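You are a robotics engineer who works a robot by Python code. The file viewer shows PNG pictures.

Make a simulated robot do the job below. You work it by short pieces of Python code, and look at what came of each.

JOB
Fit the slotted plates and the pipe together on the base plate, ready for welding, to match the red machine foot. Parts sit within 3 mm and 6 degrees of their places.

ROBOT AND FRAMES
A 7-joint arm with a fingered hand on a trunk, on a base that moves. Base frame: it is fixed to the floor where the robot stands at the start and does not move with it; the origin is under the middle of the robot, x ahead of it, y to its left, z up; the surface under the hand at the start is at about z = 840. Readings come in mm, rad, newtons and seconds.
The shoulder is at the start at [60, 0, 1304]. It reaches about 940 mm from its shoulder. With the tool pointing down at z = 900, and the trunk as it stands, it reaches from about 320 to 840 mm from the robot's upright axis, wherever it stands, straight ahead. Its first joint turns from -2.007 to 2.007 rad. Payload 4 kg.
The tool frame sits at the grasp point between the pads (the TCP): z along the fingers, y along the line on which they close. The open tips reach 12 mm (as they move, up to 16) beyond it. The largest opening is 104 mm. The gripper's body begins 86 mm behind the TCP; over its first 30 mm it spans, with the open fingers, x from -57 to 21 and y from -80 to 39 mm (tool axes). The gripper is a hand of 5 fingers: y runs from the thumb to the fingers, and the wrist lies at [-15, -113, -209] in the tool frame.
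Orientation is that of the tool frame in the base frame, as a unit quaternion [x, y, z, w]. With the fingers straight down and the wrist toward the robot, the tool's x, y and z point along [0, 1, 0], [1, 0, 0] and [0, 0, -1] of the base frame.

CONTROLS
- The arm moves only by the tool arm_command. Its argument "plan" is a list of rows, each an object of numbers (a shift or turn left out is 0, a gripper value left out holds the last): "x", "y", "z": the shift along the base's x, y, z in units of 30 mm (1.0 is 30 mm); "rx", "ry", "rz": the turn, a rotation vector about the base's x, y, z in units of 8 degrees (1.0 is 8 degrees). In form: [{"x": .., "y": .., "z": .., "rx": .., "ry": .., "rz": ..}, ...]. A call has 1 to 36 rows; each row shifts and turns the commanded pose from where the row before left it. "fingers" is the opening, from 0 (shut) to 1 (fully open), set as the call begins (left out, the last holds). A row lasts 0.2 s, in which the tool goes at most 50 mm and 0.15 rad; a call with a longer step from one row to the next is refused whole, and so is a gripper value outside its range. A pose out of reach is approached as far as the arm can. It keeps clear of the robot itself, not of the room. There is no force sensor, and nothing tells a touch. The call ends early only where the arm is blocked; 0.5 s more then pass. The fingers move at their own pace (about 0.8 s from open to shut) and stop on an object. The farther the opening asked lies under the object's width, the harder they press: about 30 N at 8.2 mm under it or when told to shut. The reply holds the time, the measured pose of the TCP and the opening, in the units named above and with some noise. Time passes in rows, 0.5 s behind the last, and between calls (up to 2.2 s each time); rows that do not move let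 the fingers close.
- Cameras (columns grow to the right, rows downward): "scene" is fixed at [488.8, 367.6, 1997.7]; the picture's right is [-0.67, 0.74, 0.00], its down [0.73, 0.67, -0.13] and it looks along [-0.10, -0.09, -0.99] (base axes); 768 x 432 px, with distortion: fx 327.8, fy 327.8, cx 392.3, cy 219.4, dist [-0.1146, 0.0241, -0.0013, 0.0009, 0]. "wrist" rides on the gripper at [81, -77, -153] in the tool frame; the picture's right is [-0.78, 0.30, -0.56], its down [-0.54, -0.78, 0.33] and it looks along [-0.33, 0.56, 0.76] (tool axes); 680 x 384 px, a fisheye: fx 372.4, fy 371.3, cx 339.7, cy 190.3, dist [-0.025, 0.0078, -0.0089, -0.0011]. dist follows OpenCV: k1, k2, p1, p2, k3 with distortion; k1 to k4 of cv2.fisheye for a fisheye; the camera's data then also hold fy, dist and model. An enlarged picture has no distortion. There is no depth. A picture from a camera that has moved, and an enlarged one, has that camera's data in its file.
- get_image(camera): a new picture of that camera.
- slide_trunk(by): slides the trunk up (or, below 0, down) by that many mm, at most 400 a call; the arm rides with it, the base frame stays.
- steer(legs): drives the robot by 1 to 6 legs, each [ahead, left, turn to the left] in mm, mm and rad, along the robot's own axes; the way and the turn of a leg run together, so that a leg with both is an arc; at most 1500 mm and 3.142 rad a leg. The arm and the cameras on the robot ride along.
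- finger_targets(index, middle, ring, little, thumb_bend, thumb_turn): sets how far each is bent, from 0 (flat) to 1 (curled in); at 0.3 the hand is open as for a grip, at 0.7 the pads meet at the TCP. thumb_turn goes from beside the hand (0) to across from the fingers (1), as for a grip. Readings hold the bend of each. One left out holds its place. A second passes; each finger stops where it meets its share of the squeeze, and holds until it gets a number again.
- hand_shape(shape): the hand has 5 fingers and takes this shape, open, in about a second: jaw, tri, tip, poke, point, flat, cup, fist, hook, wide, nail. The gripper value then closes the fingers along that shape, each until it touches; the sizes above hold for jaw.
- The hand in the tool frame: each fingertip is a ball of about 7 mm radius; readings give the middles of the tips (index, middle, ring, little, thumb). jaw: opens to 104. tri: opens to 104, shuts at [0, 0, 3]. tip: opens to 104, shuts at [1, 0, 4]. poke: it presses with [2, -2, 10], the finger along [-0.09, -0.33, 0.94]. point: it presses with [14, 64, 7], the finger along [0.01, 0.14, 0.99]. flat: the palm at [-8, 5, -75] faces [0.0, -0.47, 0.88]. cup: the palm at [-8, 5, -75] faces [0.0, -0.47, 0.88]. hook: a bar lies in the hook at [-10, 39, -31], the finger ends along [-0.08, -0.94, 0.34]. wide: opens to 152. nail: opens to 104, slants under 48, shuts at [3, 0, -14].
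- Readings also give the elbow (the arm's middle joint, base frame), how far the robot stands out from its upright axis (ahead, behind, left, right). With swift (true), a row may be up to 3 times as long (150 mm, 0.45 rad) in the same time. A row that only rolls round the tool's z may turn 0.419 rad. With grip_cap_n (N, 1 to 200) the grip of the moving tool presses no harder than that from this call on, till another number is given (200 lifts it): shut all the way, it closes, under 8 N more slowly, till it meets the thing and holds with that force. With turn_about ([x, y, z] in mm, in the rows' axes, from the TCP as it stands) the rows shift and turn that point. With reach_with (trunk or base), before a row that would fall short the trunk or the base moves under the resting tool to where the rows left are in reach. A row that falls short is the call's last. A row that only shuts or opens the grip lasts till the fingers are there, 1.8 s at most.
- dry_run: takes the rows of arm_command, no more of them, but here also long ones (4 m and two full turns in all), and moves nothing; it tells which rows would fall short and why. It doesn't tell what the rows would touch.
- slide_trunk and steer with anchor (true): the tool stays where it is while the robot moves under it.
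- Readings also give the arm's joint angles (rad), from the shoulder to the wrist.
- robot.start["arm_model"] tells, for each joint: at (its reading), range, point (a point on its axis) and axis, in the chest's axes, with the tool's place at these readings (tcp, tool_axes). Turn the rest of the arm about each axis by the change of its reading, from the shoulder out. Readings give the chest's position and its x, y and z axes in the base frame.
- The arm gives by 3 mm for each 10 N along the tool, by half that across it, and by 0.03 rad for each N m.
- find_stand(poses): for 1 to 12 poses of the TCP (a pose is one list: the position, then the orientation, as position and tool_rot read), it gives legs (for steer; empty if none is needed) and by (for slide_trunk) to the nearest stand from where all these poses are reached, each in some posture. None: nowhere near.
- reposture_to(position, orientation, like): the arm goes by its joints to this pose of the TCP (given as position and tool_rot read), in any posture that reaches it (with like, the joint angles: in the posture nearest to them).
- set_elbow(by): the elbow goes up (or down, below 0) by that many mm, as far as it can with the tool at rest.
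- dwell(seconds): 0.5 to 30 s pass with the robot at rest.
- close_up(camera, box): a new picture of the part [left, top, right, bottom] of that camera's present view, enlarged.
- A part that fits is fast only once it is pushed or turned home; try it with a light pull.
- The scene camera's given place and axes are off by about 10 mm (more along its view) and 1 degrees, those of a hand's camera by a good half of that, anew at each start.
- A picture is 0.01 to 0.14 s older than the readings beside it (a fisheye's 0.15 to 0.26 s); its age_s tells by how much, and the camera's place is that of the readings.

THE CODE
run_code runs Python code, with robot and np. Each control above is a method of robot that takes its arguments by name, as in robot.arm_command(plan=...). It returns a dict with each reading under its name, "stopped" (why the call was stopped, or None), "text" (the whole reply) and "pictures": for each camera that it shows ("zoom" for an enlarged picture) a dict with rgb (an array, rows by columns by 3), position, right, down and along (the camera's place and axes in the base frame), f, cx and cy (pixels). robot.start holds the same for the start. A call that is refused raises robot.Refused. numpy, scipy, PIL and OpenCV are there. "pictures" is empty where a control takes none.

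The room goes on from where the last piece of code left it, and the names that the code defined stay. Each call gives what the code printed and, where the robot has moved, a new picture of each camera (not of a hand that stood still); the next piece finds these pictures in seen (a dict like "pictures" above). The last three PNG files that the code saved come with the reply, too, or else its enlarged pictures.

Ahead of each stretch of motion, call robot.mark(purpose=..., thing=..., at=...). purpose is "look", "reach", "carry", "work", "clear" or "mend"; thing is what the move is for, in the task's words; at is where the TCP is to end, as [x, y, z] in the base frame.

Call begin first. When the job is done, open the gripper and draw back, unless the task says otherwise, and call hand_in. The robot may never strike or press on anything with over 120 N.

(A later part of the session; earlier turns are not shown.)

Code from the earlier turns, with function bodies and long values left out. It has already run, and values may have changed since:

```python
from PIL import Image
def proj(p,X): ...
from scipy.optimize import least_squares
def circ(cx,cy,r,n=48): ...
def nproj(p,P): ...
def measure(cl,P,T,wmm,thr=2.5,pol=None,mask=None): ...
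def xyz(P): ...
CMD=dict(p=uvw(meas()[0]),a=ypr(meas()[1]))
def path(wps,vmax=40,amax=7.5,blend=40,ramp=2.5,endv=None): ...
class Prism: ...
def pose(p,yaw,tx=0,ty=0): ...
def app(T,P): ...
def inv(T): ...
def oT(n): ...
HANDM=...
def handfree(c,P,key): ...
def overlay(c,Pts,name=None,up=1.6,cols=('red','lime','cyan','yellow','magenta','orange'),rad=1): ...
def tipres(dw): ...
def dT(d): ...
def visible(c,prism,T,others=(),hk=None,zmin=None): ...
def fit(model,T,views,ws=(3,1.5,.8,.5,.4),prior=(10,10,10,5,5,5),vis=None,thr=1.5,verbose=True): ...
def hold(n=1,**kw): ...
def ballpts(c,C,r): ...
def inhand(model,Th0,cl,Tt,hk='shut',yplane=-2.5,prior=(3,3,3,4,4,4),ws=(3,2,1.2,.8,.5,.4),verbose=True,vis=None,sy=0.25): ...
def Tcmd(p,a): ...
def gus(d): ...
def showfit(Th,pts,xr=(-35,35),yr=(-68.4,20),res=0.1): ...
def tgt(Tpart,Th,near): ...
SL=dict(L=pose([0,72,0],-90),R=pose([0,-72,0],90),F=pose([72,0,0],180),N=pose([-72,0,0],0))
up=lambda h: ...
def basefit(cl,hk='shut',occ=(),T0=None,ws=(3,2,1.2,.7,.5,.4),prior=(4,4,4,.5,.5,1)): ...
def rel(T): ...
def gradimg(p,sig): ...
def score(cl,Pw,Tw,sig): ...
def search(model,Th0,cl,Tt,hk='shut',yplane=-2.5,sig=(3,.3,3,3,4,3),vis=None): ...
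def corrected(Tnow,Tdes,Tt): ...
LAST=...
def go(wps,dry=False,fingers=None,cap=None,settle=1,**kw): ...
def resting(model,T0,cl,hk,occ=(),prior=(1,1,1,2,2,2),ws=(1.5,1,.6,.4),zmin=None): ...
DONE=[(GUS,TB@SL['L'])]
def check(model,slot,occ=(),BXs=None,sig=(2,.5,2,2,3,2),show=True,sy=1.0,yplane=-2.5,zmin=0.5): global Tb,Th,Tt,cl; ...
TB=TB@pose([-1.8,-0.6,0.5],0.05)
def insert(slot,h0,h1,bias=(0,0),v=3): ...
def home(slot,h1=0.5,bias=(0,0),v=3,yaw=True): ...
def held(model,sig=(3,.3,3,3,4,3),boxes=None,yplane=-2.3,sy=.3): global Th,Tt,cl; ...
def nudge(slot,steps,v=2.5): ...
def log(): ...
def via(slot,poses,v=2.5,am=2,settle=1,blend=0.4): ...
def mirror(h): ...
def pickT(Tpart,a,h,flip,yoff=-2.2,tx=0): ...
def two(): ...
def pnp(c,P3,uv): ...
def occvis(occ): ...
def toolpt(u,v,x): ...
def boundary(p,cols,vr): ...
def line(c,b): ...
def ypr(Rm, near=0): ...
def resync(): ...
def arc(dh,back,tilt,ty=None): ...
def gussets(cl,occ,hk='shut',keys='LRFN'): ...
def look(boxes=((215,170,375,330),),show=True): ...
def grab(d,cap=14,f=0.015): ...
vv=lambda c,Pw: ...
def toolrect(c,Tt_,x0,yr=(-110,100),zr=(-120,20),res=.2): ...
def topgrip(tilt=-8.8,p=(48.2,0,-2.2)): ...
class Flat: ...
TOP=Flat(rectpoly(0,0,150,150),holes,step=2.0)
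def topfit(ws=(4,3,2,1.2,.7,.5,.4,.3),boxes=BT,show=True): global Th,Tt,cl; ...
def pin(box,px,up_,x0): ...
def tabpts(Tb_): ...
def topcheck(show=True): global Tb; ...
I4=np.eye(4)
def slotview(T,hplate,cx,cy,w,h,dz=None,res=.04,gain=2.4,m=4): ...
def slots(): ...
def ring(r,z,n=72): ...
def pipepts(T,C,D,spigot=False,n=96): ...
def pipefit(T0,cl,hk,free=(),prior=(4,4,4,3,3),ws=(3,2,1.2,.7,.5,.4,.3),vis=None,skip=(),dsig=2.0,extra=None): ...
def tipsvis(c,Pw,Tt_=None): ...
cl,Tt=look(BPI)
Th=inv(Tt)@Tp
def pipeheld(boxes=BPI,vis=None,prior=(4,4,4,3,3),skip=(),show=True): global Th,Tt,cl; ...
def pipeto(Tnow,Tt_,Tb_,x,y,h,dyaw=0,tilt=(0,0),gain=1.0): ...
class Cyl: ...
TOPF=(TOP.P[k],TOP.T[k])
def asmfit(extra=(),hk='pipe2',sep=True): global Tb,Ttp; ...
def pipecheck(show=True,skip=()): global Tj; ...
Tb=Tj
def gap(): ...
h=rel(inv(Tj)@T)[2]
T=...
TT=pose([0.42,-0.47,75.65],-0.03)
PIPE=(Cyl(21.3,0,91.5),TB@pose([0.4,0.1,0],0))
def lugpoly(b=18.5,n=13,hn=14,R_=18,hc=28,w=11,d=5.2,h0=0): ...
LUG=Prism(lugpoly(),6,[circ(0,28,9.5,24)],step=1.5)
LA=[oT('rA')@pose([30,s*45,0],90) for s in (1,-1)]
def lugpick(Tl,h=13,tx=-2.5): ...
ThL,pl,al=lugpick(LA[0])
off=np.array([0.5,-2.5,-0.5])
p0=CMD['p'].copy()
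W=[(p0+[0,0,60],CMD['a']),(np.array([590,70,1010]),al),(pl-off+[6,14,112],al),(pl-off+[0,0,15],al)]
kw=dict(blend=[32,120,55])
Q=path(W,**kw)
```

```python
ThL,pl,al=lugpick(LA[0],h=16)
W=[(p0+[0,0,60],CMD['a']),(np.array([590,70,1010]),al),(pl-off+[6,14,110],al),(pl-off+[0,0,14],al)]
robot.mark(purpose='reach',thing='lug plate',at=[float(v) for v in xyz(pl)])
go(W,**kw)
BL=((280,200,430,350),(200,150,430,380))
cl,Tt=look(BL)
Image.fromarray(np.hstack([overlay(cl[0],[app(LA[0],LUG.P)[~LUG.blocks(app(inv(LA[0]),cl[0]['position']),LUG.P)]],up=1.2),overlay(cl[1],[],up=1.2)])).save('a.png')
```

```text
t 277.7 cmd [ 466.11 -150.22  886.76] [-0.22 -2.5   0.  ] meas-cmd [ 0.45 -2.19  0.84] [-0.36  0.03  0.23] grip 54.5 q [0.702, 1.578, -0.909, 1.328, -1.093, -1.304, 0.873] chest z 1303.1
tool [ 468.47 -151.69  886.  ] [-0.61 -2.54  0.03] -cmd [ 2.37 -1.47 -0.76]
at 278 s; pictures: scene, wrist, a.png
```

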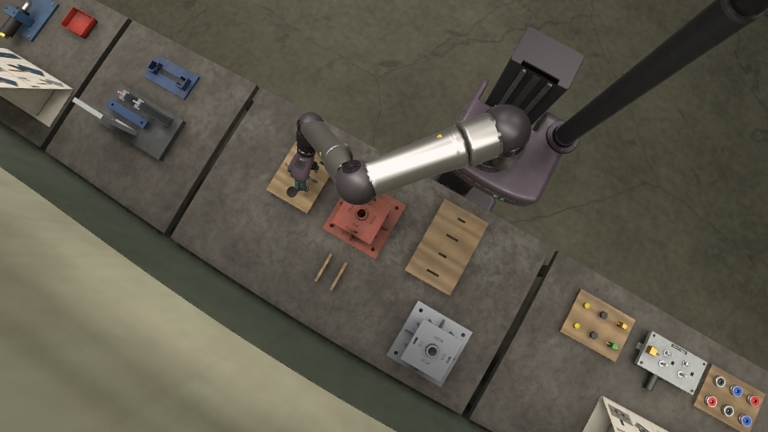

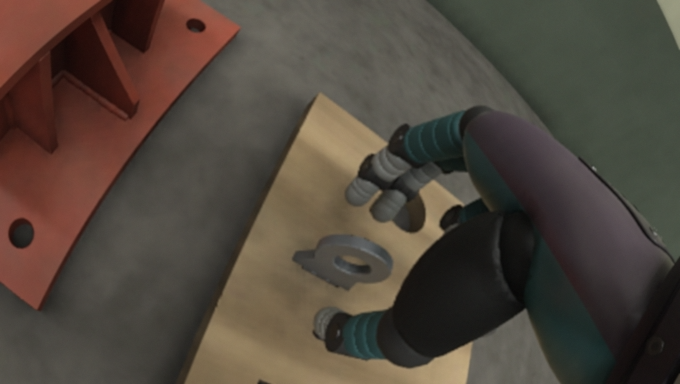

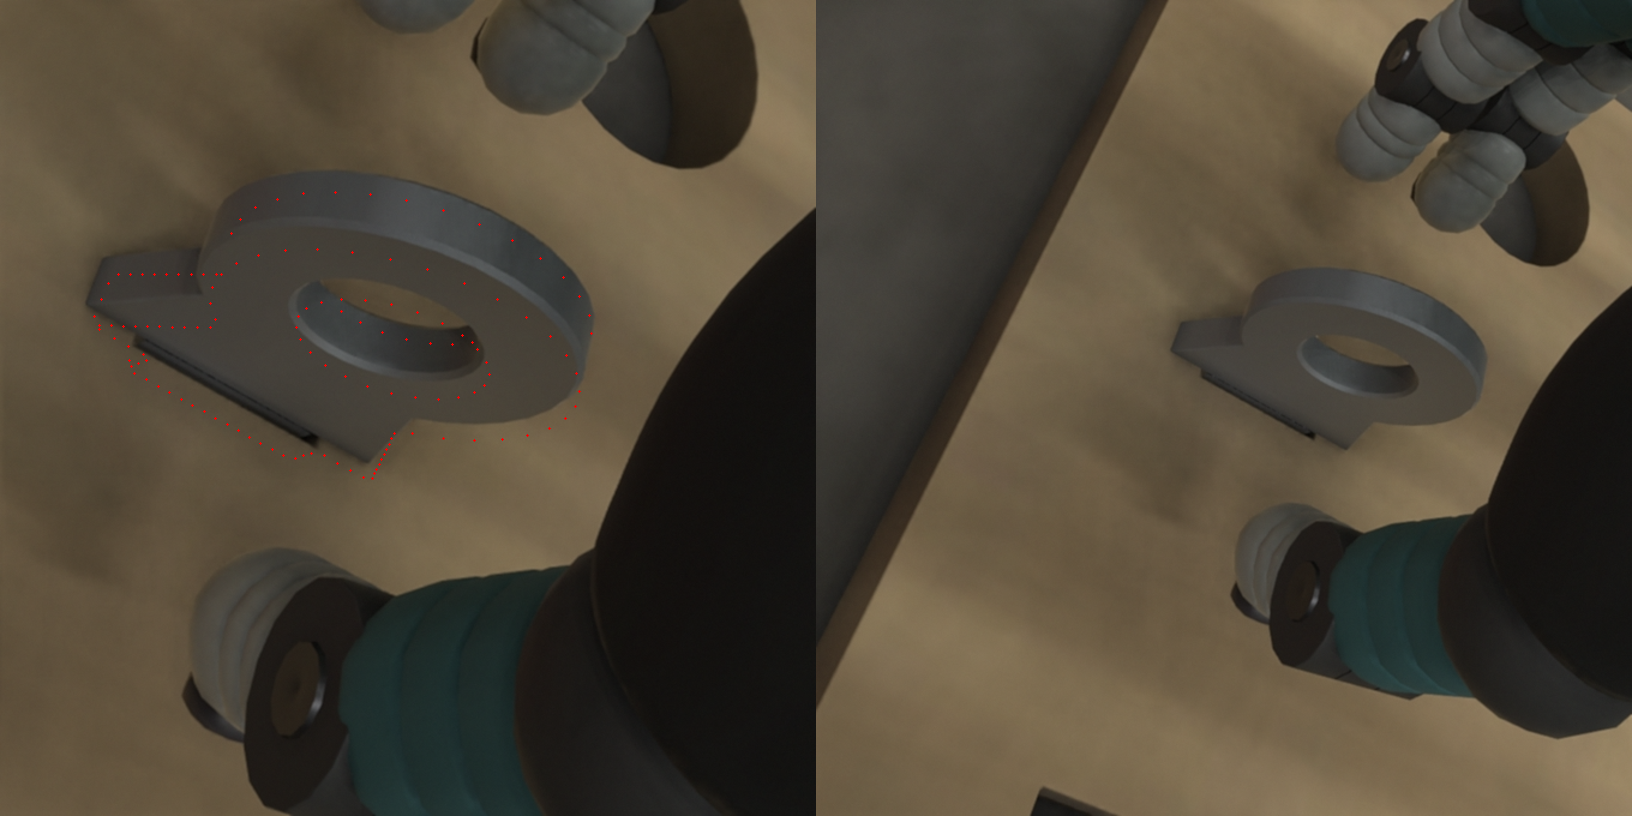

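```python
LD=dict(b=18.,hn=15.5,R=18.,hc=28.,ri=9.,t=6.)
def lugpts(D):
    a0=np.arcsin((D['hn']-D['hc'])/D['R']); L=[]; xn=D['R']*np.cos(a0)
    def line(p,q,n): 
        p,q=np.array(p,float),np.array(q,float); s=(np.arange(n)+.5)/n; d=(q-p)/np.linalg.norm(q-p); L.append((p+s[:,None]*(q-p),np.tile(d,(n,1))))
    for y in(-D['t']/2,D['t']/2):
        a=np.linspace(a0+.05,np.pi-a0-.05,60); L.append((np.c_[D['R']*np.cos(a),np.full(60,y),D['hc']+D['R']*np.sin(a)],np.c_[-np.sin(a),0*a,np.cos(a)]))
        a=np.arange(40)*np.pi/20; L.append((np.c_[D['ri']*np.cos(a),np.full(40,y),D['hc']+D['ri']*np.sin(a)],np.c_[-np.sin(a),0*a,np.cos(a)]))
        for s in(1,-1): line([s*D['b'],y,0],[s*xn,y,D['hn']],12); line([s*12.5,y,0],[s*D['b'],y,0],5)
    for s in(1,-1): line([s*D['b'],-3,0],[s*D['b'],3,0],5); line([s*xn,-3,D['hn']],[s*xn,3,D['hn']],5)
    return np.vstack([l[0] for l in L]),np.vstack([l[1] for l in L])
def lugprism(D,d=5.2): return Prism(lugpoly(b=D['b'],hn=D['hn'],R_=D['R'],hc=D['hc'],d=d),D['t'],[circ(0,D['hc'],D['ri'],32)],step=1.5)
def lugfit(T0,cl,hk,free=(),prior=(4,4,4,3,3,3),ws=(3,2,1.2,.7,.5,.4,.3),vis=None,piv=12):
    c=cl[0]; x=np.zeros(6+len(free)); prior=np.r_[prior,[1.5]*len(free)]
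    def get(x):
        D=dict(LD)
        for k,v in zip(free,x[6:]): D[k]+=v
        return T0@up(piv)@dT(x[:6])@up(-piv),D
    for w in ws:
        T,D=get(x); P,Tg=lugpts(D); Pw=app(T,P); D2=dict(D); D2['R']-=.1; D2['ri']+=.1; D2['b']-=.1
        m=~lugprism(D2).blocks(app(inv(T),c['position']),P)
        if hk: m&=handfree(c,Pw,hk)
        if vis: m&=vis(c,Pw)
        I,XY,N,z,St=measure(cl,Pw,Tg@T[:3,:3].T,w,thr=1.0,mask=m)
        def res(x,raw=False):
            T,D=get(x); P=lugpts(D)[0]; e=((nproj(c,app(T,P[I]))[0]-XY)*N).sum(1)*z
            if raw: return e
            e=e/max(.1,w/4); return np.r_[np.sign(e)*np.sqrt(np.log1p(e**2))*.5,x/prior]
        s=least_squares(res,x,max_nfev=30); x=s.x
    e=res(x,True); sd=np.sqrt(np.diag(np.linalg.pinv(s.jac.T@s.jac))); T,D=get(x)
    print(' lug d',x,'sd',sd,'n %d/%d med %.2f in %.2f'%(len(e),m.sum(),np.median(abs(e)),np.mean(abs(e)<.25)))
    lugfit.pts=Pw[m]; return T,D
T0=LA[0]@pose([-0.3,-2.3,0],0)
Tl,D=lugfit(T0,cl,'top',free=('b','hn','R','hc','ri'),prior=(4,4,.6,.4,.2,2))
print({k:round(float(v),2) for k,v in D.items()},rel(inv(LA[0])@Tl))
overlay(cl[0],[lugfit.pts],'a.png',up=1.6)
```

```text
lug d [ 1.61  0.84 -0.12 -0.01 -0.04  0.12  0.78 -0.2   0.37  0.06  0.58] sd [0.27 0.26 0.55 0.13 0.15 0.15 0.11 0.23 0.08 0.21 0.06] n 186/203 med 0.02 in 0.97
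{'b': 18.78, 'hn': 15.3, 'R': 18.37, 'hc': 28.06, 'ri': 9.58, 't': 6.0} [ 1.32 -1.46 -0.12 -0.01 -0.04  0.12]
at 278 s; pictures: a.png
```

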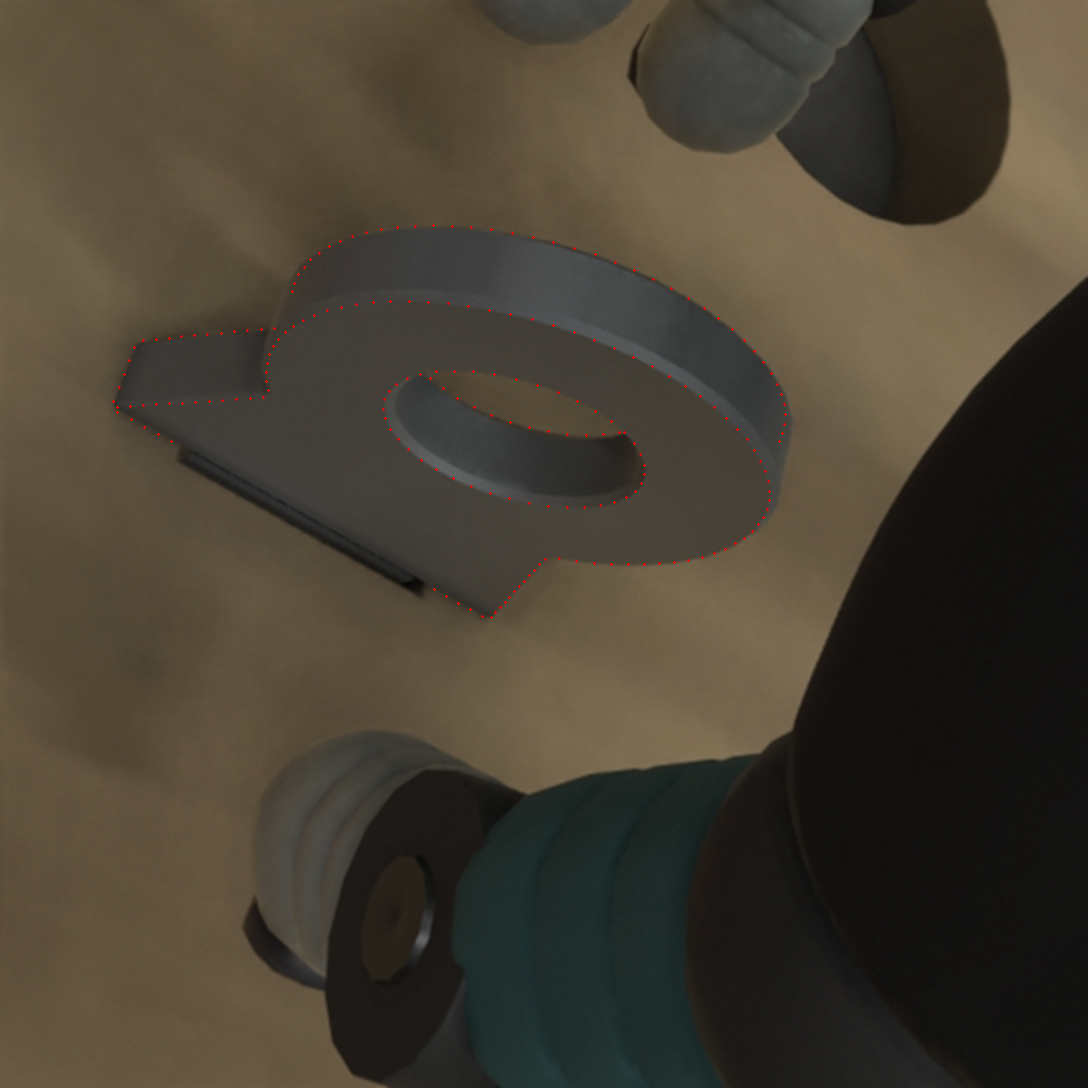

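```python
LD.update({k:float(D[k]) for k in D})
p,a=corrected(Tt@ThL,Tl,Tt); print(p-CMD['p'],a)
go([(p+[0,0,7],a),(p,a)],vmax=5,ramp=1.5,blend=3,fingers=0.24)
HANDM['o24']=np.array([[425,200],[470,160],[470,100],[680,100],[680,384],[440,384],[415,350],[345,332],[320,305],[320,278],[338,272],[362,280],[392,282],[400,262],[412,235]],float)
cl,Tt=look(BL)
Tl,_=lugfit(Tl,cl,'o24',prior=(3,3,3,.5,.5,1)); e=rel(inv(Tt@ThL)@Tl); print('lug vs wanted',e,'tips in lug',app(inv(Tl)@Tt,np.array(LAST['fingertips'])[[0,1,4]]).round(1).tolist())
overlay(cl[0],[lugfit.pts],'a.png',up=1.2)
```

```text
[ -0.4    0.28 -13.86] [ 0.28 -2.47  0.01]
t 278.9 cmd [ 465.7  -149.94  872.9 ] [ 0.28 -2.47  0.01] meas-cmd [ 1.29 -1.44  0.9 ] [-0.28  0.    0.2 ] grip 24.9 q [0.712, 1.606, -0.899, 1.3, -1.086, -1.295, 0.862] chest z 1303.1
tool [ 467.6  -151.63  873.21] [-0.15 -2.48  0.03] -cmd [ 1.9  -1.69  0.32]
 lug d [-1.53  1.09  0.18  0.11 -0.01 -0.15] sd [0.2  0.2  0.38 0.17 0.25 0.17] n 147/156 med 0.03 in 0.97
lug vs wanted [-1.3   0.63 -0.89  0.08 -0.02 -0.12] tips in lug [[10.9, -21.6, 13.7], [-7.8, -21.5, 13.9], [1.1, 16.5, 12.9]]
at 279 s; pictures: scene, wrist, a.png
```

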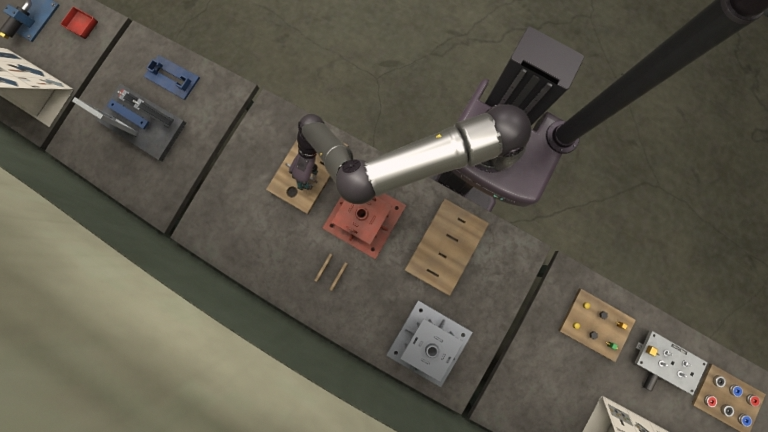

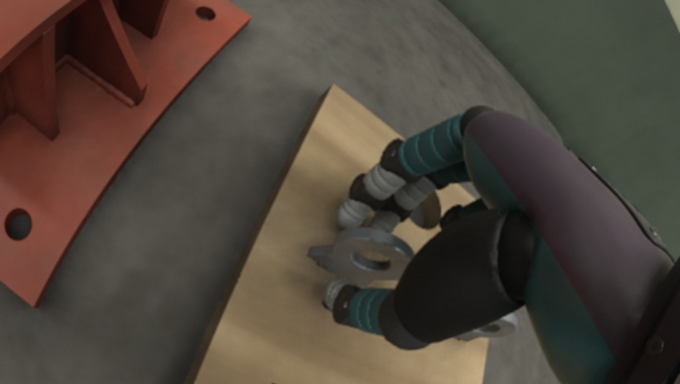

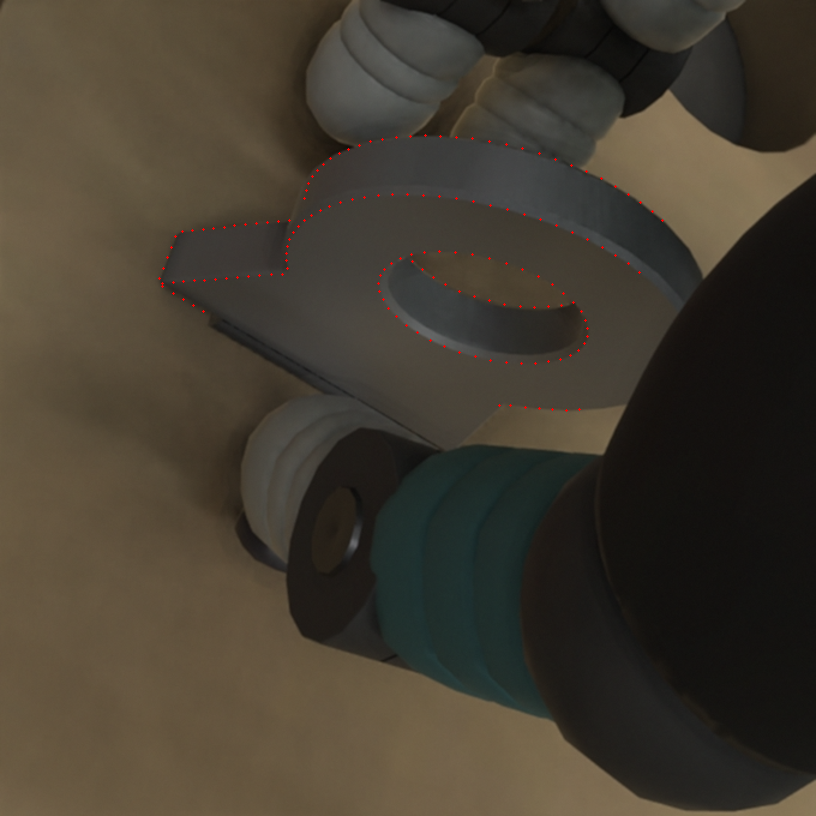

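```python
grab((-0.6,-0.9,-1.0),cap=12)
def lugheld(boxes=BL,vis=None,prior=(2,1,2,3,2,2),show=True,ws=(2,1.2,.7,.5,.4,.3)):
    global cl,Tt,Th
    cl,Tt=look(boxes); T,_=lugfit(Tt@Th,cl,'thumb',prior=prior,vis=vis,ws=ws); Th=inv(Tt)@T
    print(' vs nominal',rel(inv(ThL)@Th),'tips in lug',app(inv(Th),np.array(LAST['fingertips'])[[0,1,4]]).round(1).tolist())
    if show: overlay(cl[0],[lugfit.pts],'a.png',up=1.2)
    return T
Th=ThL.copy(); T=lugheld()
```

```text
t 279.9 cmd [ 465.1  -150.84  871.9 ] [ 0.28 -2.47  0.01] meas-cmd [ 1.3  -0.92 -0.8 ] [-0.28  0.    0.2 ] grip 2.7 q [0.716, 1.607, -0.899, 1.295, -1.086, -1.293, 0.864] chest z 1303.1
t 280.8 cmd [ 465.1  -150.84  871.9 ] [ 0.28 -2.47  0.01] meas-cmd [ 1.49 -0.96 -1.1 ] [-0.28  0.    0.2 ] grip 1.5 q [0.716, 1.609, -0.897, 1.293, -1.086, -1.293, 0.864] chest z 1303.1
[[7.8, 4.9, 4.9], [-10.1, 7.6, 3.6], [-23.8, -7.5, -60.6], [-36.0, -6.7, -66.5], [0.0, -9.8, 2.3]] [0.7, 0.7, 0.99, 1.0, 0.68, 1.0]
tool [ 466.63 -152.15  871.69] [-0.14 -2.54  0.04] -cmd [ 1.53 -1.31 -0.21]
 lug d [ 0.04 -0.63  1.27 -0.15  0.62  4.38] sd [0.22 0.26 0.47 0.21 0.32 0.22] n 123/135 med 0.03 in 0.97
 vs nominal [-0.09 -0.67  1.27 -0.15  0.62  4.38] tips in lug [[7.3, -6.7, 10.2], [-10.8, -8.0, 11.4], [0.6, 8.7, 12.1]]
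at 281 s; pictures: scene, wrist, a.png
```

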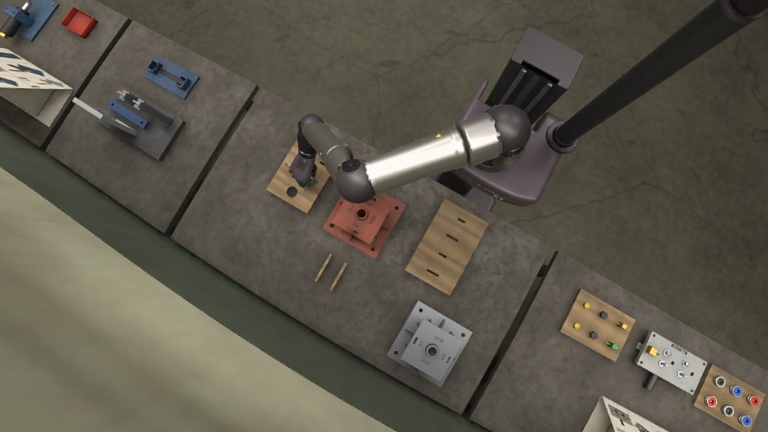

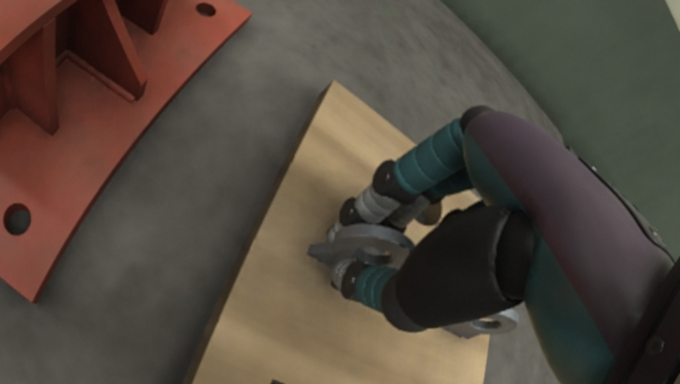

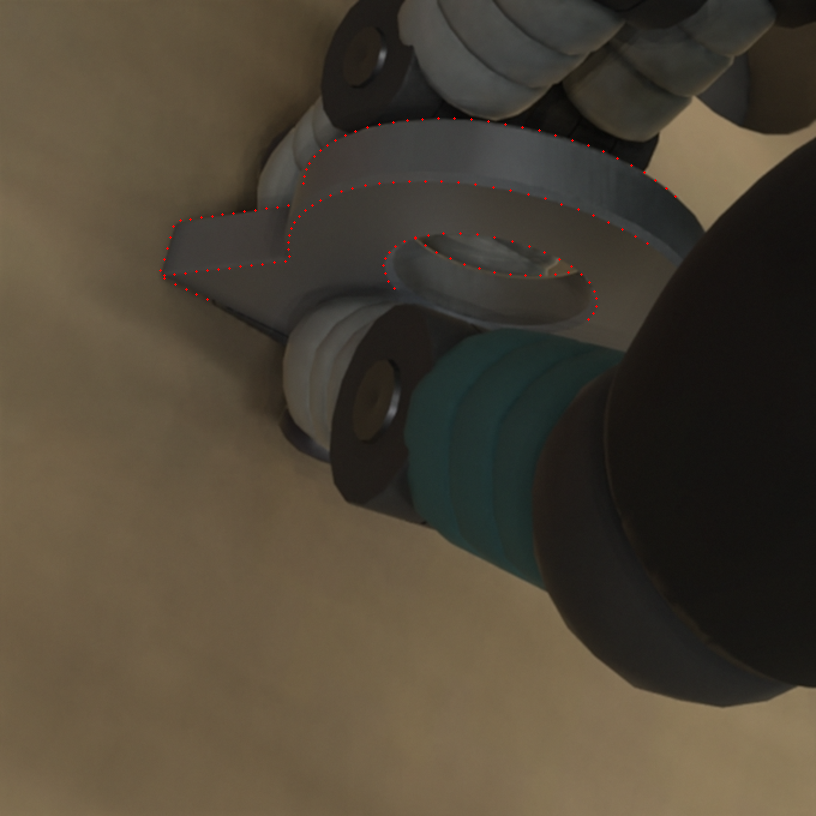

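```python
SL['LL']=TT@pose([0,62,0],180); SL['LR']=TT@pose([0,-62,0],180)
offb=np.array([2.3,-1.8,0.])
def lugcarry(slot,h=13):
    p,a=tgt(TB@slot@up(h),Th,90); p=p-offb; p0=CMD['p'].copy(); a0=CMD['a'].copy()
    robot.mark(purpose='carry',thing='lug plate',at=[float(v) for v in xyz(p+offb-[0,0,h])])
    W=[(p0+[0,0,45],a0),(np.array([650,-35,980]),a0*0.72+a*0.28),(np.array([p[0]-4,p[1]-30,984]),a),(p,a)]
    return W
W=lugcarry(SL['LL']); kw=dict(blend=[24,120,24],ramp=3); print(W)
go(W,dry=True,**kw); go(W,**kw)
BLB=((280,190,420,330),(170,70,400,300),(60,180,300,384),(240,230,420,384))
T=lugheld(BLB,prior=(2,1,2,3,3,4),ws=(3,2,1.2,.7,.5,.4,.3))
```

```text
[(array([ 465.1 , -150.84,  916.9 ]), array([ 0.28, -2.47,  0.01])), (array([650, -35, 980]), array([23.88, -2.43,  0.18])), (array([756.37, 528.27, 984.  ]), array([84.57, -2.33,  0.61])), (array([760.37, 558.27, 951.76]), array([84.57, -2.33,  0.61]))]
26 every row is in reach
fingertips at the last pose, as now bent (base frame): [[611.0, 716.0, 948.0], [628.0, 720.0, 949.0], [646.0, 705.0, 1012.0], [658.0, 706.0, 1018.0], [621.0, 702.0, 949.0]]
t 287.1 cmd [760.37 558.27 951.76] [84.57 -2.33  0.61] meas-cmd [ 1.44 -2.71  1.44] [-0.34 -0.03  0.28] grip 0.0 q [-0.552, 1.424, -0.74, 1.054, -1.468, -1.21, 1.079] chest z 1305.0
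tool [762.45 556.17 951.13] [84.22 -2.25  0.72] -cmd [ 2.07 -2.1  -0.63]
 lug d [-0.51  0.54 -0.43 -1.17 -1.61  0.78] sd [0.3  0.29 0.57 0.22 0.41 0.23] n 114/129 med 0.05 in 0.91
 vs nominal [-0.29 -0.38  0.85 -1.25 -1.04  5.17] tips in lug [[7.7, -7.3, 10.3], [-9.4, -8.0, 11.2], [0.3, 8.1, 11.6]]
at 287 s; pictures: scene, wrist, a.png
```

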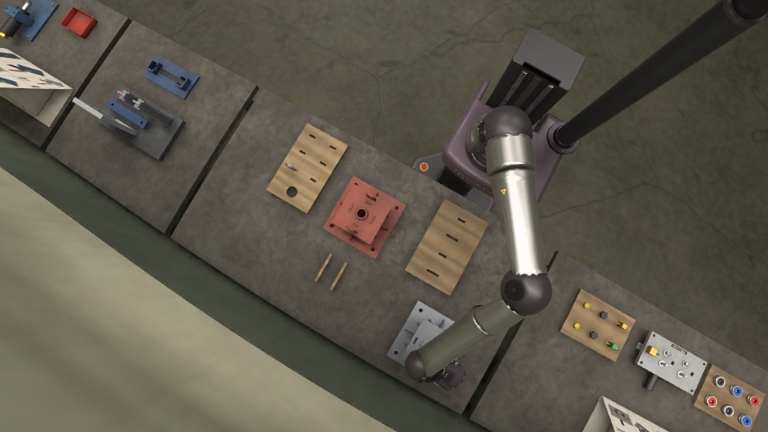

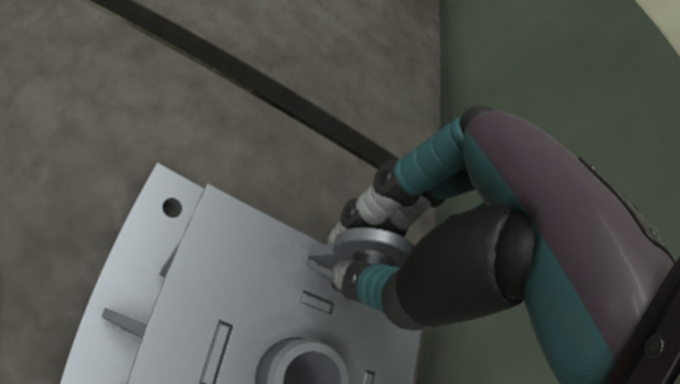

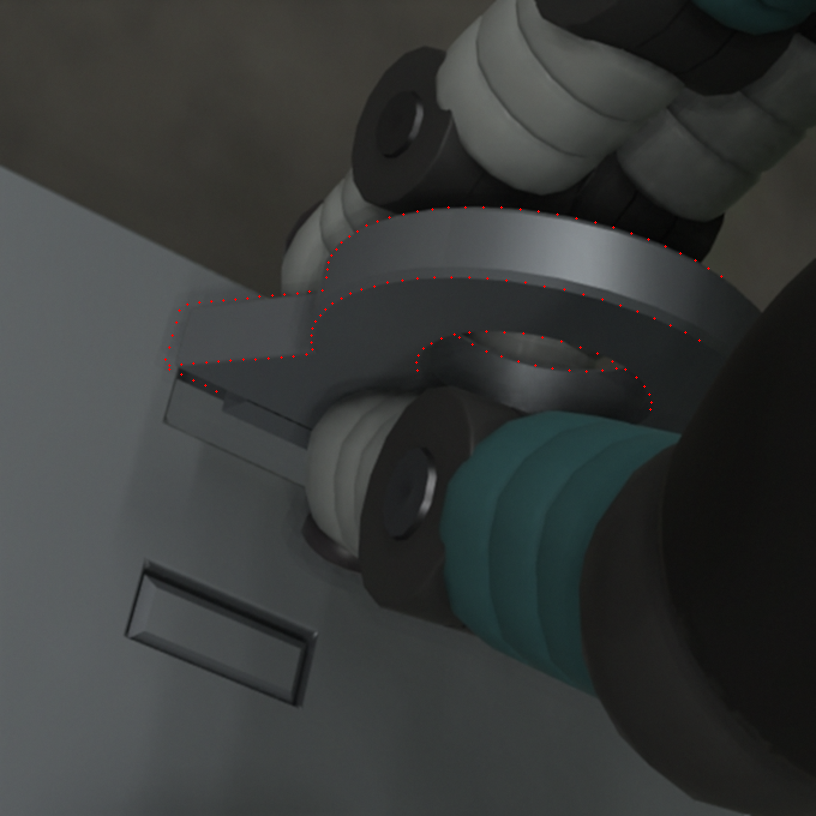

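```python
LUG=lugprism(LD)
HANDM['lug']=np.array([[325,235],[340,195],[380,150],[470,100],[680,100],[680,384],[560,384],[520,305],[450,328],[410,337],[378,312],[338,297],[327,285]],float)
def lugcheck(slot,box=(292,232,352,292),gain=2.3,**kw):
    global Ttp,Tb
    T=lugheld(BLB+(box,),show=False,vis=lambda c,Pw: app(inv(TB@TT),Pw)[:,2]>0.3,**kw)
    Ttp=fit(TOPF,TB@TT,[(cl,'lug')],ws=(3,2,1.2,.7,.5,.4,.3),prior=(4,4,4,.4,.4,1),vis=occvis([(LUG,T),(Cyl(22.5,0,92),PIPE[1])]+DONE[10:]),thr=1.5); tp=app(Ttp,TOPF[0])[fit.last[0][1]]
    Tb=Ttp@inv(TT); E=inv(Tb@slot)@T; e=rel(E); print('lug in slot',e,'tab ends',app(E,np.array([[11,0,-5],[-11,0,-5.]])).round(2).tolist())
    z=dict(cl[-1]); z['rgb']=np.clip((z['rgb'].astype(float)-20)*gain,0,255).astype('uint8')
    tab=app(T,LUG.P[(LUG.P[:,2]<0.01)&~LUG.blocks(app(inv(T),z['position']),LUG.P)])
    Image.fromarray(np.hstack([overlay(z,[],up=1.1),overlay(z,[lugfit.pts,tp,tab],up=1.1)])).save('a.png')
    return e
e=lugcheck(SL['LL'])
```

```text
tool [762.45 556.17 951.13] [84.22 -2.25  0.72] -cmd [ 2.07 -2.1  -0.63]
 lug d [ 0.56  0.37  0.15  0.54 -0.48  0.63] sd [0.33 0.32 0.65 0.23 0.38 0.24] n 121/129 med 0.06 in 0.95
 vs nominal [ 0.32  0.17  1.   -0.7  -1.48  5.81] tips in lug [[7.0, -7.8, 10.1], [-10.0, -8.2, 11.2], [-0.1, 7.8, 11.4]]
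 fit d [-0.39  0.39 -0.54 -0.06 -0.19  0.04] sd [0.04 0.07 0.15 0.16 0.08 0.05] n 215/422 med 0.03 in 0.97
lug in slot [ 0.27  1.52 12.71 -0.64 -2.37  1.04] tab ends [[11.46, 1.67, 8.17], [-10.51, 1.26, 7.26]]
at 287 s; pictures: a.png
```

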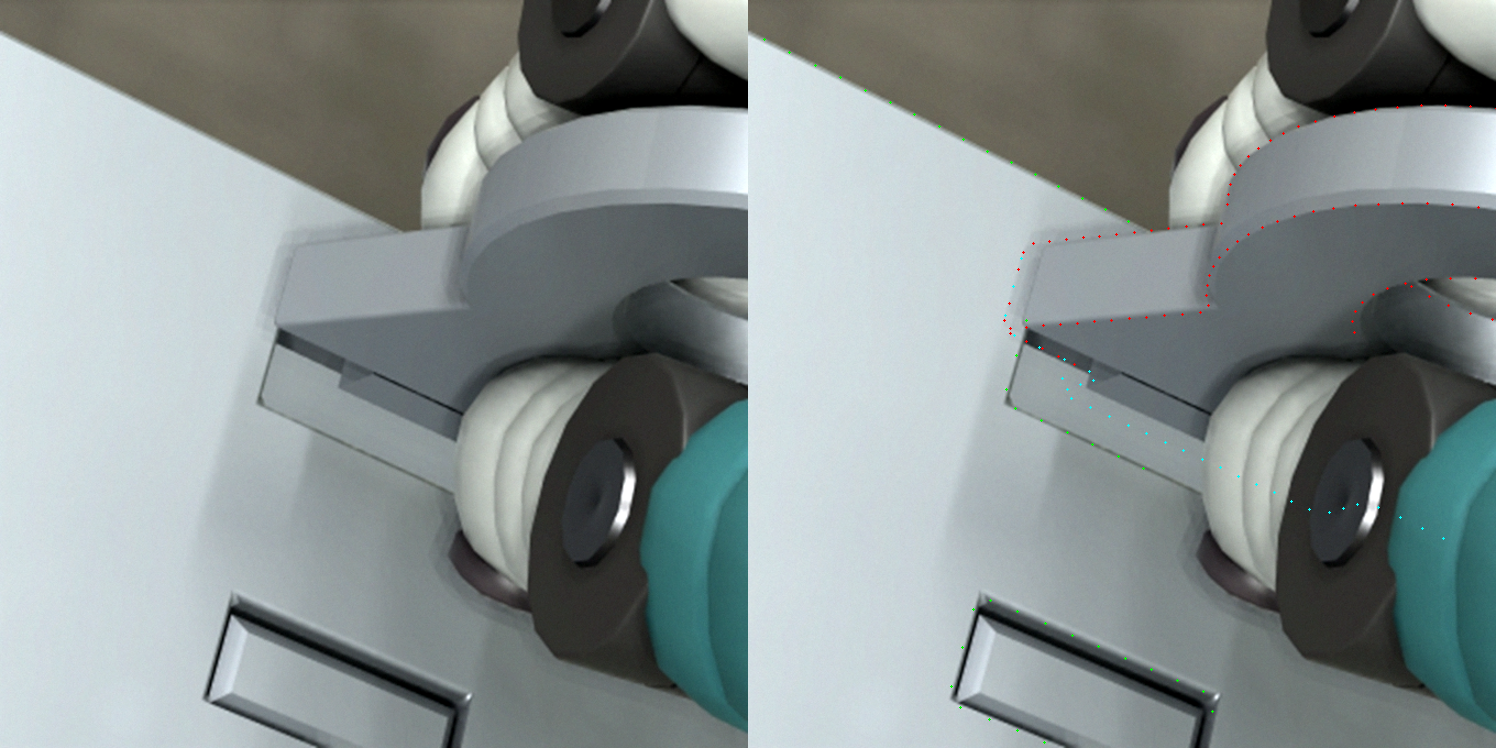

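```python
xn=LD['R']*np.cos(np.arcsin((LD['hn']-LD['hc'])/LD['R']))
def lugclick(px,up_=1.1):
    global Th
    P=np.array([[LD['b'],3,0],[LD['b'],-3,0],[xn,3,LD['hn']],[xn,-3,LD['hn']]]); px=(np.array(px,float)+.5)/up_-.5; z=cl[-1]; T0=Tt@Th
    piv=38
    f=lambda x:T0@up(piv)@dT(x)@up(-piv)
    s=least_squares(lambda x:np.r_[(proj(z,app(f(x),P))-px).ravel()/1.5,x/np.array([.4,.3,.6,3,3,2])],np.zeros(6)); print('click',s.x,s.fun[:8]*1.5)
    Th=inv(Tt)@f(s.x)
lugclick([(277,325),(297,246),(469,309),(466,226)])
e=lugcheck(SL['LL'],ws=(.4,.3,.3,.25))
```

```text
click [ 0.94 -0.47 -1.6  -4.92  5.93  5.51] [-0.35  4.44 -1.59 -3.55 -7.62  4.41 10.53 -4.54]
tool [762.45 556.17 951.13] [84.22 -2.25  0.72] -cmd [ 2.07 -2.1  -0.63]
 lug d [-0.1  -0.07 -0.54  0.4   0.6  -0.8 ] sd [0.53 0.42 1.28 0.32 0.41 0.42] n 66/130 med 0.10 in 0.97
 vs nominal [-2.31 -4.1  -0.79 -5.68  4.83 10.36] tips in lug [[8.3, -5.6, 12.6], [-8.7, -4.6, 11.8], [2.3, 10.4, 14.3]]
 fit d [-0.39  0.39 -0.54 -0.06 -0.19  0.04] sd [0.04 0.07 0.15 0.16 0.08 0.05] n 214/421 med 0.02 in 0.97
lug in slot [-2.68 -2.51 10.87 -5.38  4.13  5.57] tab ends [[7.9, -1.97, 5.07], [-13.94, -4.03, 6.75]]
at 287 s; pictures: a.png
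```

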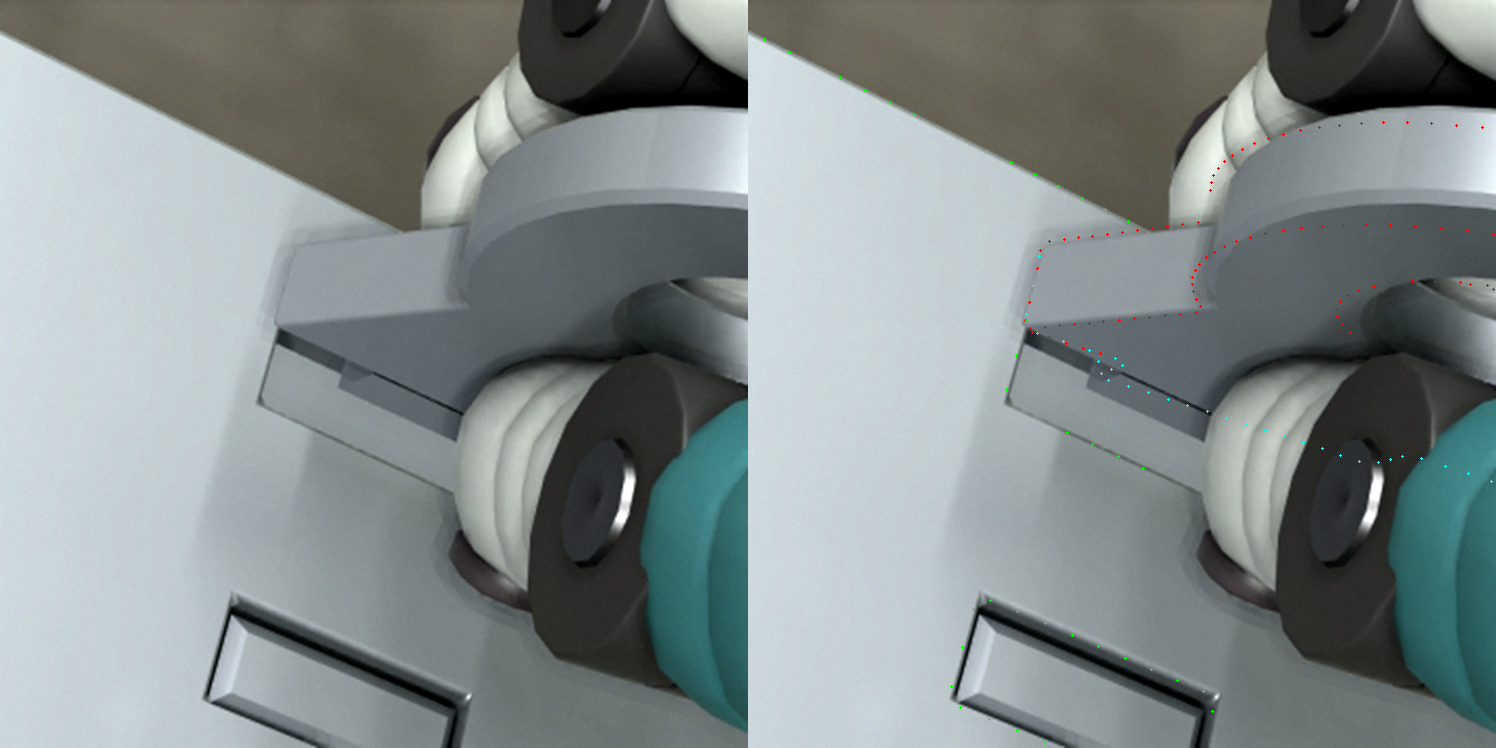

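```python
def lugfit(T0,cl,hk,free=(),prior=(4,4,4,3,3,3),ws=(3,2,1.2,.7,.5,.4,.3),vis=None,piv=12,clicks=None,mid=None):
    c=cl[0]; x=np.zeros(6); prior=np.array(prior,float); D=dict(LD); P,Tg=lugpts(D)
    D2=dict(D); D2['R']-=.1; D2['ri']+=.1; D2['b']-=.1; pr=lugprism(D2)
    get=lambda x:T0@up(piv)@dT(x[:6])@up(-piv)
    for w in ws:
        T=get(x); Pw=app(T,P); m=~pr.blocks(app(inv(T),c['position']),P)
        if hk: m&=handfree(c,Pw,hk)
        if vis: m&=vis(c,Pw)
        if clicks is not None and w>.45: m&=P[:,2]>LD['hn']+.2
        I,XY,N,z,St=measure(cl,Pw,Tg@T[:3,:3].T,w,thr=1.0,mask=m)
        def res(x,raw=False):
            T=get(x); e=((nproj(c,app(T,P[I]))[0]-XY)*N).sum(1)*z
            if raw: return e
            e=e/max(.1,w/4); r=np.r_[np.sign(e)*np.sqrt(np.log1p(e**2))*.5,x/prior]
            if clicks is not None: r=np.r_[r,(proj(clicks[2],app(T,clicks[0]))-clicks[1]).ravel()/1.0]
            if mid is not None: r=np.r_[r,(app(inv(T),mid[0])[1]-mid[1])/mid[2]]
            return r
        s=least_squares(res,x,max_nfev=30); x=s.x
    e=res(x,True); sd=np.sqrt(np.diag(np.linalg.pinv(s.jac.T@s.jac))); T=get(x)
    print(' lug d',x,'sd',sd,'n %d/%d med %.2f in %.2f'%(len(e),m.sum(),np.median(abs(e)),np.mean(abs(e)<.25)),'' if clicks is None else (proj(clicks[2],app(T,clicks[0]))-clicks[1]).ravel())
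    lugfit.pts=app(T,P)[m]; return T,D
def lugheld(boxes=BL,vis=None,prior=(2,1,2,3,2,2),show=True,ws=(2,1.2,.7,.5,.4,.3),px=None,my=0.25):
    global cl,Tt,Th
    cl,Tt=look(boxes); ck=None
    if px is not None: ck=(np.array([[LD['b'],3,0],[LD['b'],-3,0]])[:len(px)],(np.array(px,float)+.5)/1.1-.5,cl[-1])
    tp=np.array(LAST['fingertips'],float); md=app(Tt,(tp[0]+tp[1])/4+tp[4]/2)
    T,_=lugfit(Tt@Th,cl,'thumb',prior=prior,vis=vis,ws=ws,clicks=ck,mid=(md,my,.4)); Th=inv(Tt)@T
    print(' vs nominal',rel(inv(ThL)@Th),'tips in lug',app(inv(Th),tp[[0,1,4]]).round(1).tolist())
    if show: overlay(cl[0],[lugfit.pts],'a.png',up=1.2)
    return T
Th=ThL@dT(np.array([0.32,0.17,1.,-0.7,-1.48,5.81]))
e=lugcheck(SL['LL'],px=[(277,325),(297,246)],ws=(1,.7,.5,.4,.3),prior=(2,1,2,3,4,3))
```

```text
tool [762.45 556.17 951.13] [84.22 -2.25  0.72] -cmd [ 2.07 -2.1  -0.63]
 lug d [-1.51 -0.85 -0.44 -1.02  2.32 -0.71] sd [0.25 0.23 0.47 0.17 0.27 0.24] n 119/128 med 0.04 in 0.98 [-2.39  2.14  1.79 -2.58]
 vs nominal [-1.55 -1.09  0.54 -1.82  0.78  5.08] tips in lug [[8.6, -6.8, 10.8], [-8.4, -7.5, 11.2], [1.3, 8.6, 12.0]]
 fit d [-0.39  0.4  -0.55 -0.06 -0.19  0.03] sd [0.04 0.07 0.15 0.16 0.08 0.05] n 212/422 med 0.03 in 0.97
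lug in slot [-1.68  0.43 12.23 -1.66 -0.07  0.3 ] tab ends [[9.32, 0.34, 7.24], [-12.68, 0.22, 7.22]]
at 287 s; pictures: a.png
```

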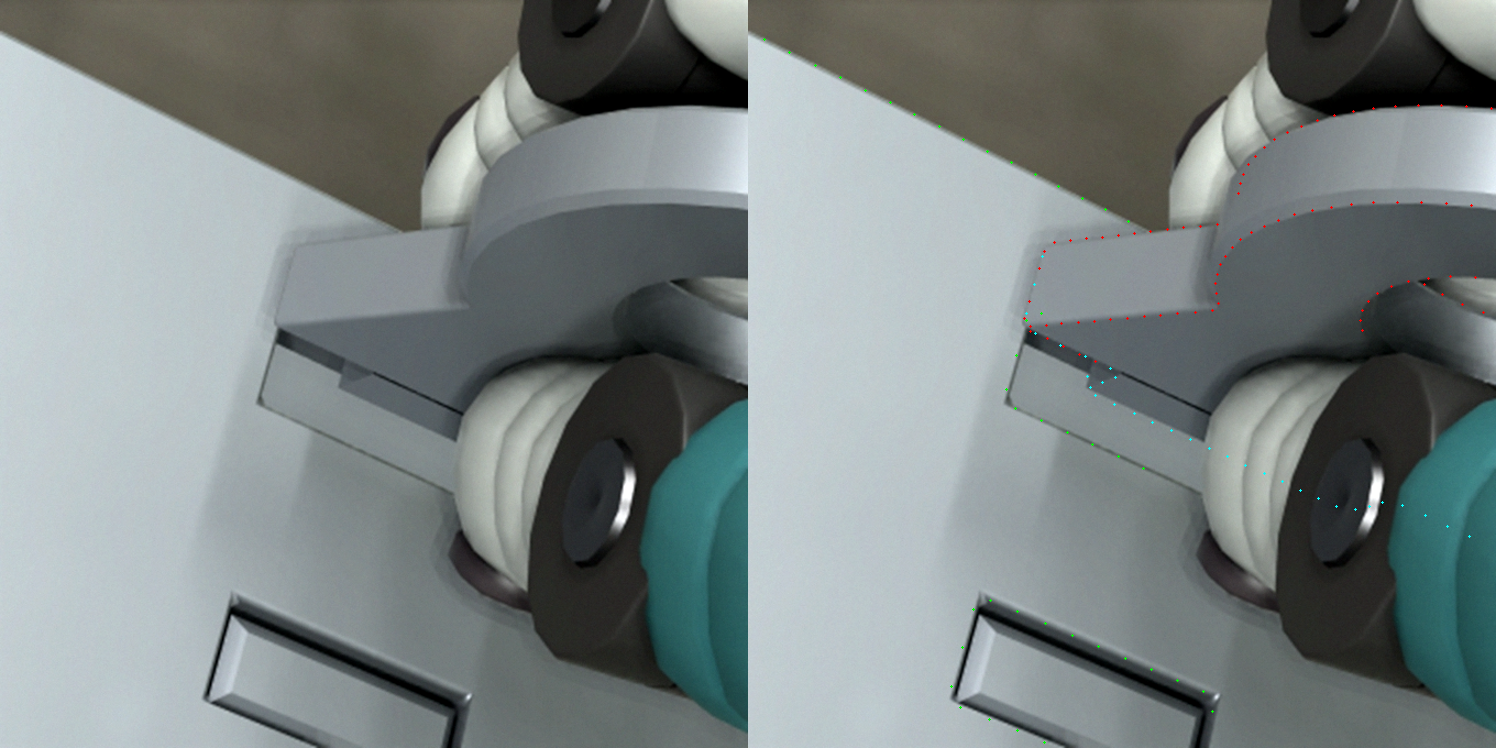

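```python
via(SL['LL'],[(0,0,9.5,-0.6,0,0),(0,0,7.3,-0.6,0,0)],v=2.5,am=0.8)
e=lugcheck(SL['LL'],ws=(.5,.4,.3,.3),prior=(1,.6,1,2,2,2))
```

```text
t 288.3 cmd [758.71 559.02 946.81] [84.26 -1.27  0.45] meas-cmd [ 1.51 -1.04  0.39] [0.09 0.2  0.17] grip 0.0 q [-0.564, 1.431, -0.745, 1.052, -1.477, -1.196, 1.091] chest z 1305.0
tool [760.75 557.01 946.86] [84.13 -1.11  0.62] -cmd [ 2.05 -2.01  0.05]
 lug d [ 0.16  0.08  0.19 -0.17 -0.39 -0.13] sd [0.22 0.2  0.45 0.19 0.33 0.25] n 116/128 med 0.05 in 0.94 
 vs nominal [-1.31 -1.02  0.72 -1.98  0.38  4.96] tips in lug [[8.5, -6.9, 10.5], [-8.5, -7.6, 11.0], [1.1, 8.5, 11.8]]
 fit d [-0.76  1.03 -0.75 -0.07 -0.16 -0.05] sd [0.04 0.06 0.16 0.18 0.11 0.05] n 198/420 med 0.03 in 1.00
lug in slot [ 0.    0.61  8.37 -0.7  -0.43  0.18] tab ends [[11.04, 0.58, 3.46], [-10.96, 0.52, 3.29]]
at 288 s; pictures: scene, wrist, a.png
```

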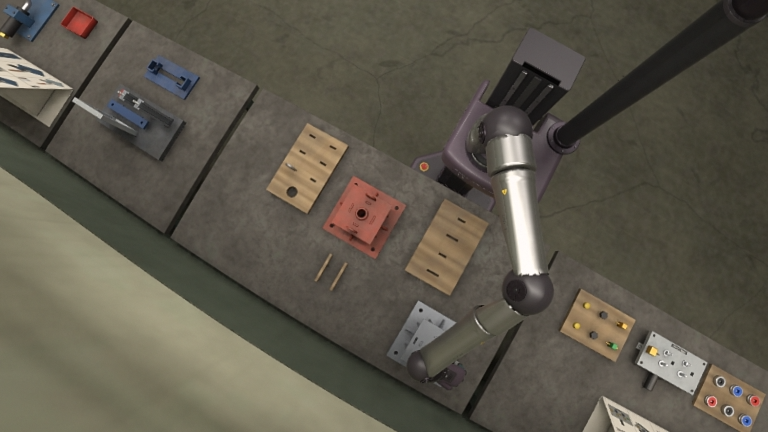

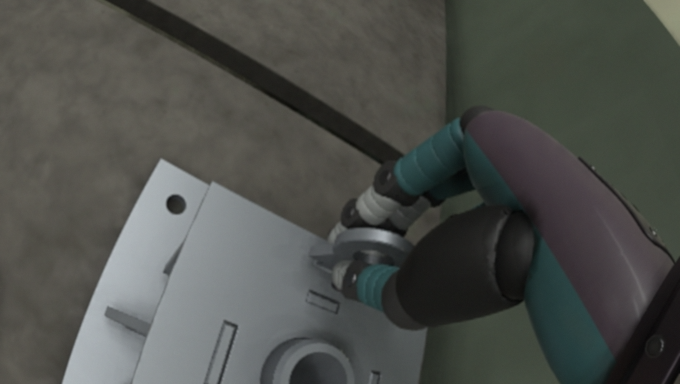

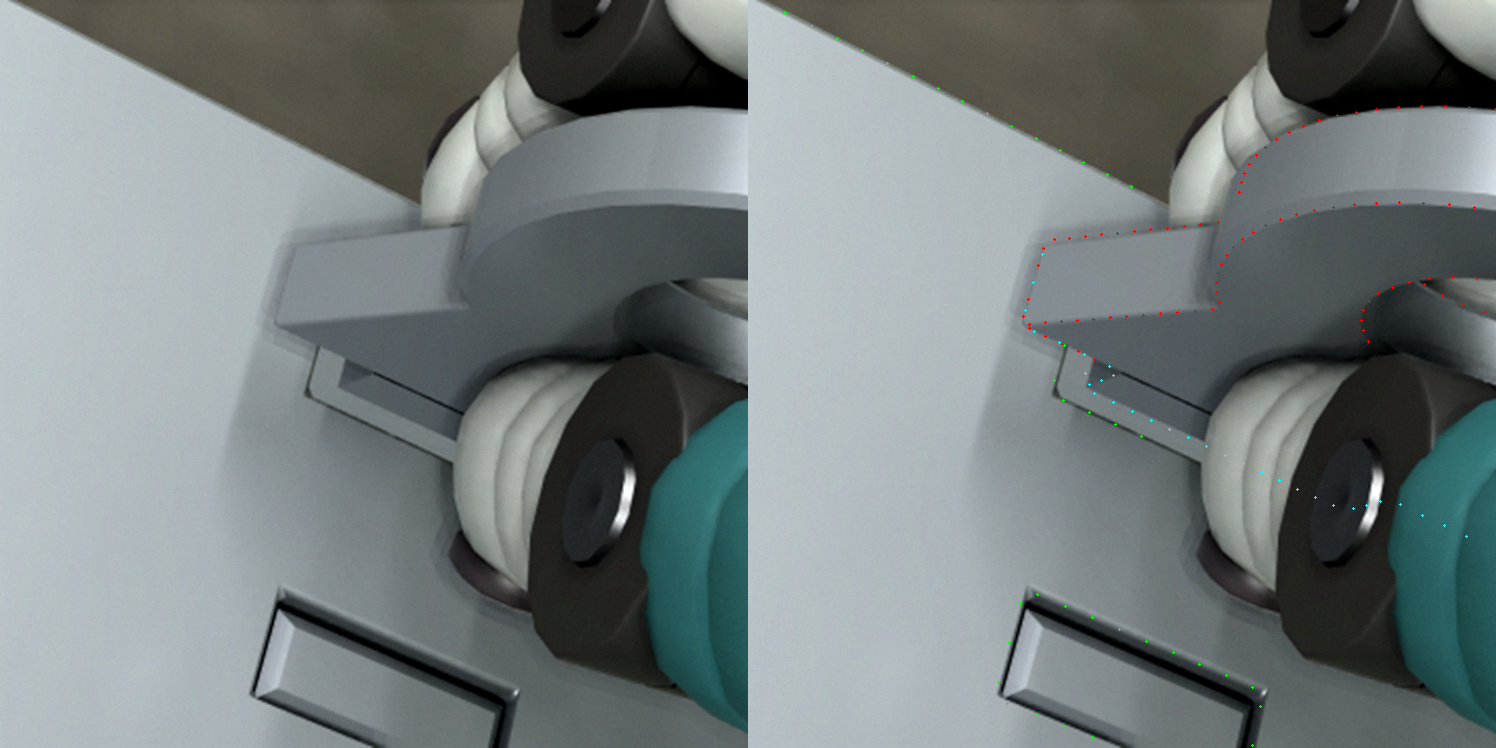

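```python
nudge(SL['LL'],[(0,-0.6,-1.2),(0,-0.6,-5.0)],v=1.8)
e=lugcheck(SL['LL'],ws=(.7,.5,.4,.3,.3),prior=(1,.6,1,2,2,2))
```

```text
t 289.3 cmd [758.73 559.61 941.81] [84.26 -1.27  0.45] meas-cmd [ 0.9  -0.58 -0.91] [0.09 0.19 0.28] grip 0.0 q [-0.562, 1.443, -0.742, 1.042, -1.473, -1.189, 1.091] chest z 1305.0
tool [759.61 556.76 941.17] [84.24 -0.96  0.67] -cmd [ 0.88 -2.85 -0.63]
 lug d [ 0.11  0.08  0.14 -0.07 -0.16  0.09] sd [0.22 0.21 0.45 0.19 0.33 0.26] n 118/126 med 0.05 in 0.94 
 vs nominal [-1.17 -0.93  0.86 -2.04  0.22  5.05] tips in lug [[8.4, -7.0, 10.3], [-8.7, -7.6, 10.9], [1.0, 8.5, 11.7]]
 fit d [-1.51  0.03 -0.68 -0.   -0.3   0.08] sd [0.04 0.06 0.16 0.19 0.13 0.05] n 195/420 med 0.03 in 0.96
lug in slot [ 0.41 -0.03  2.69 -0.55 -0.79  0.25] tab ends [[11.48, -0.03, -2.16], [-10.52, -0.13, -2.46]]
at 289 s; pictures: scene, wrist, a.png
```

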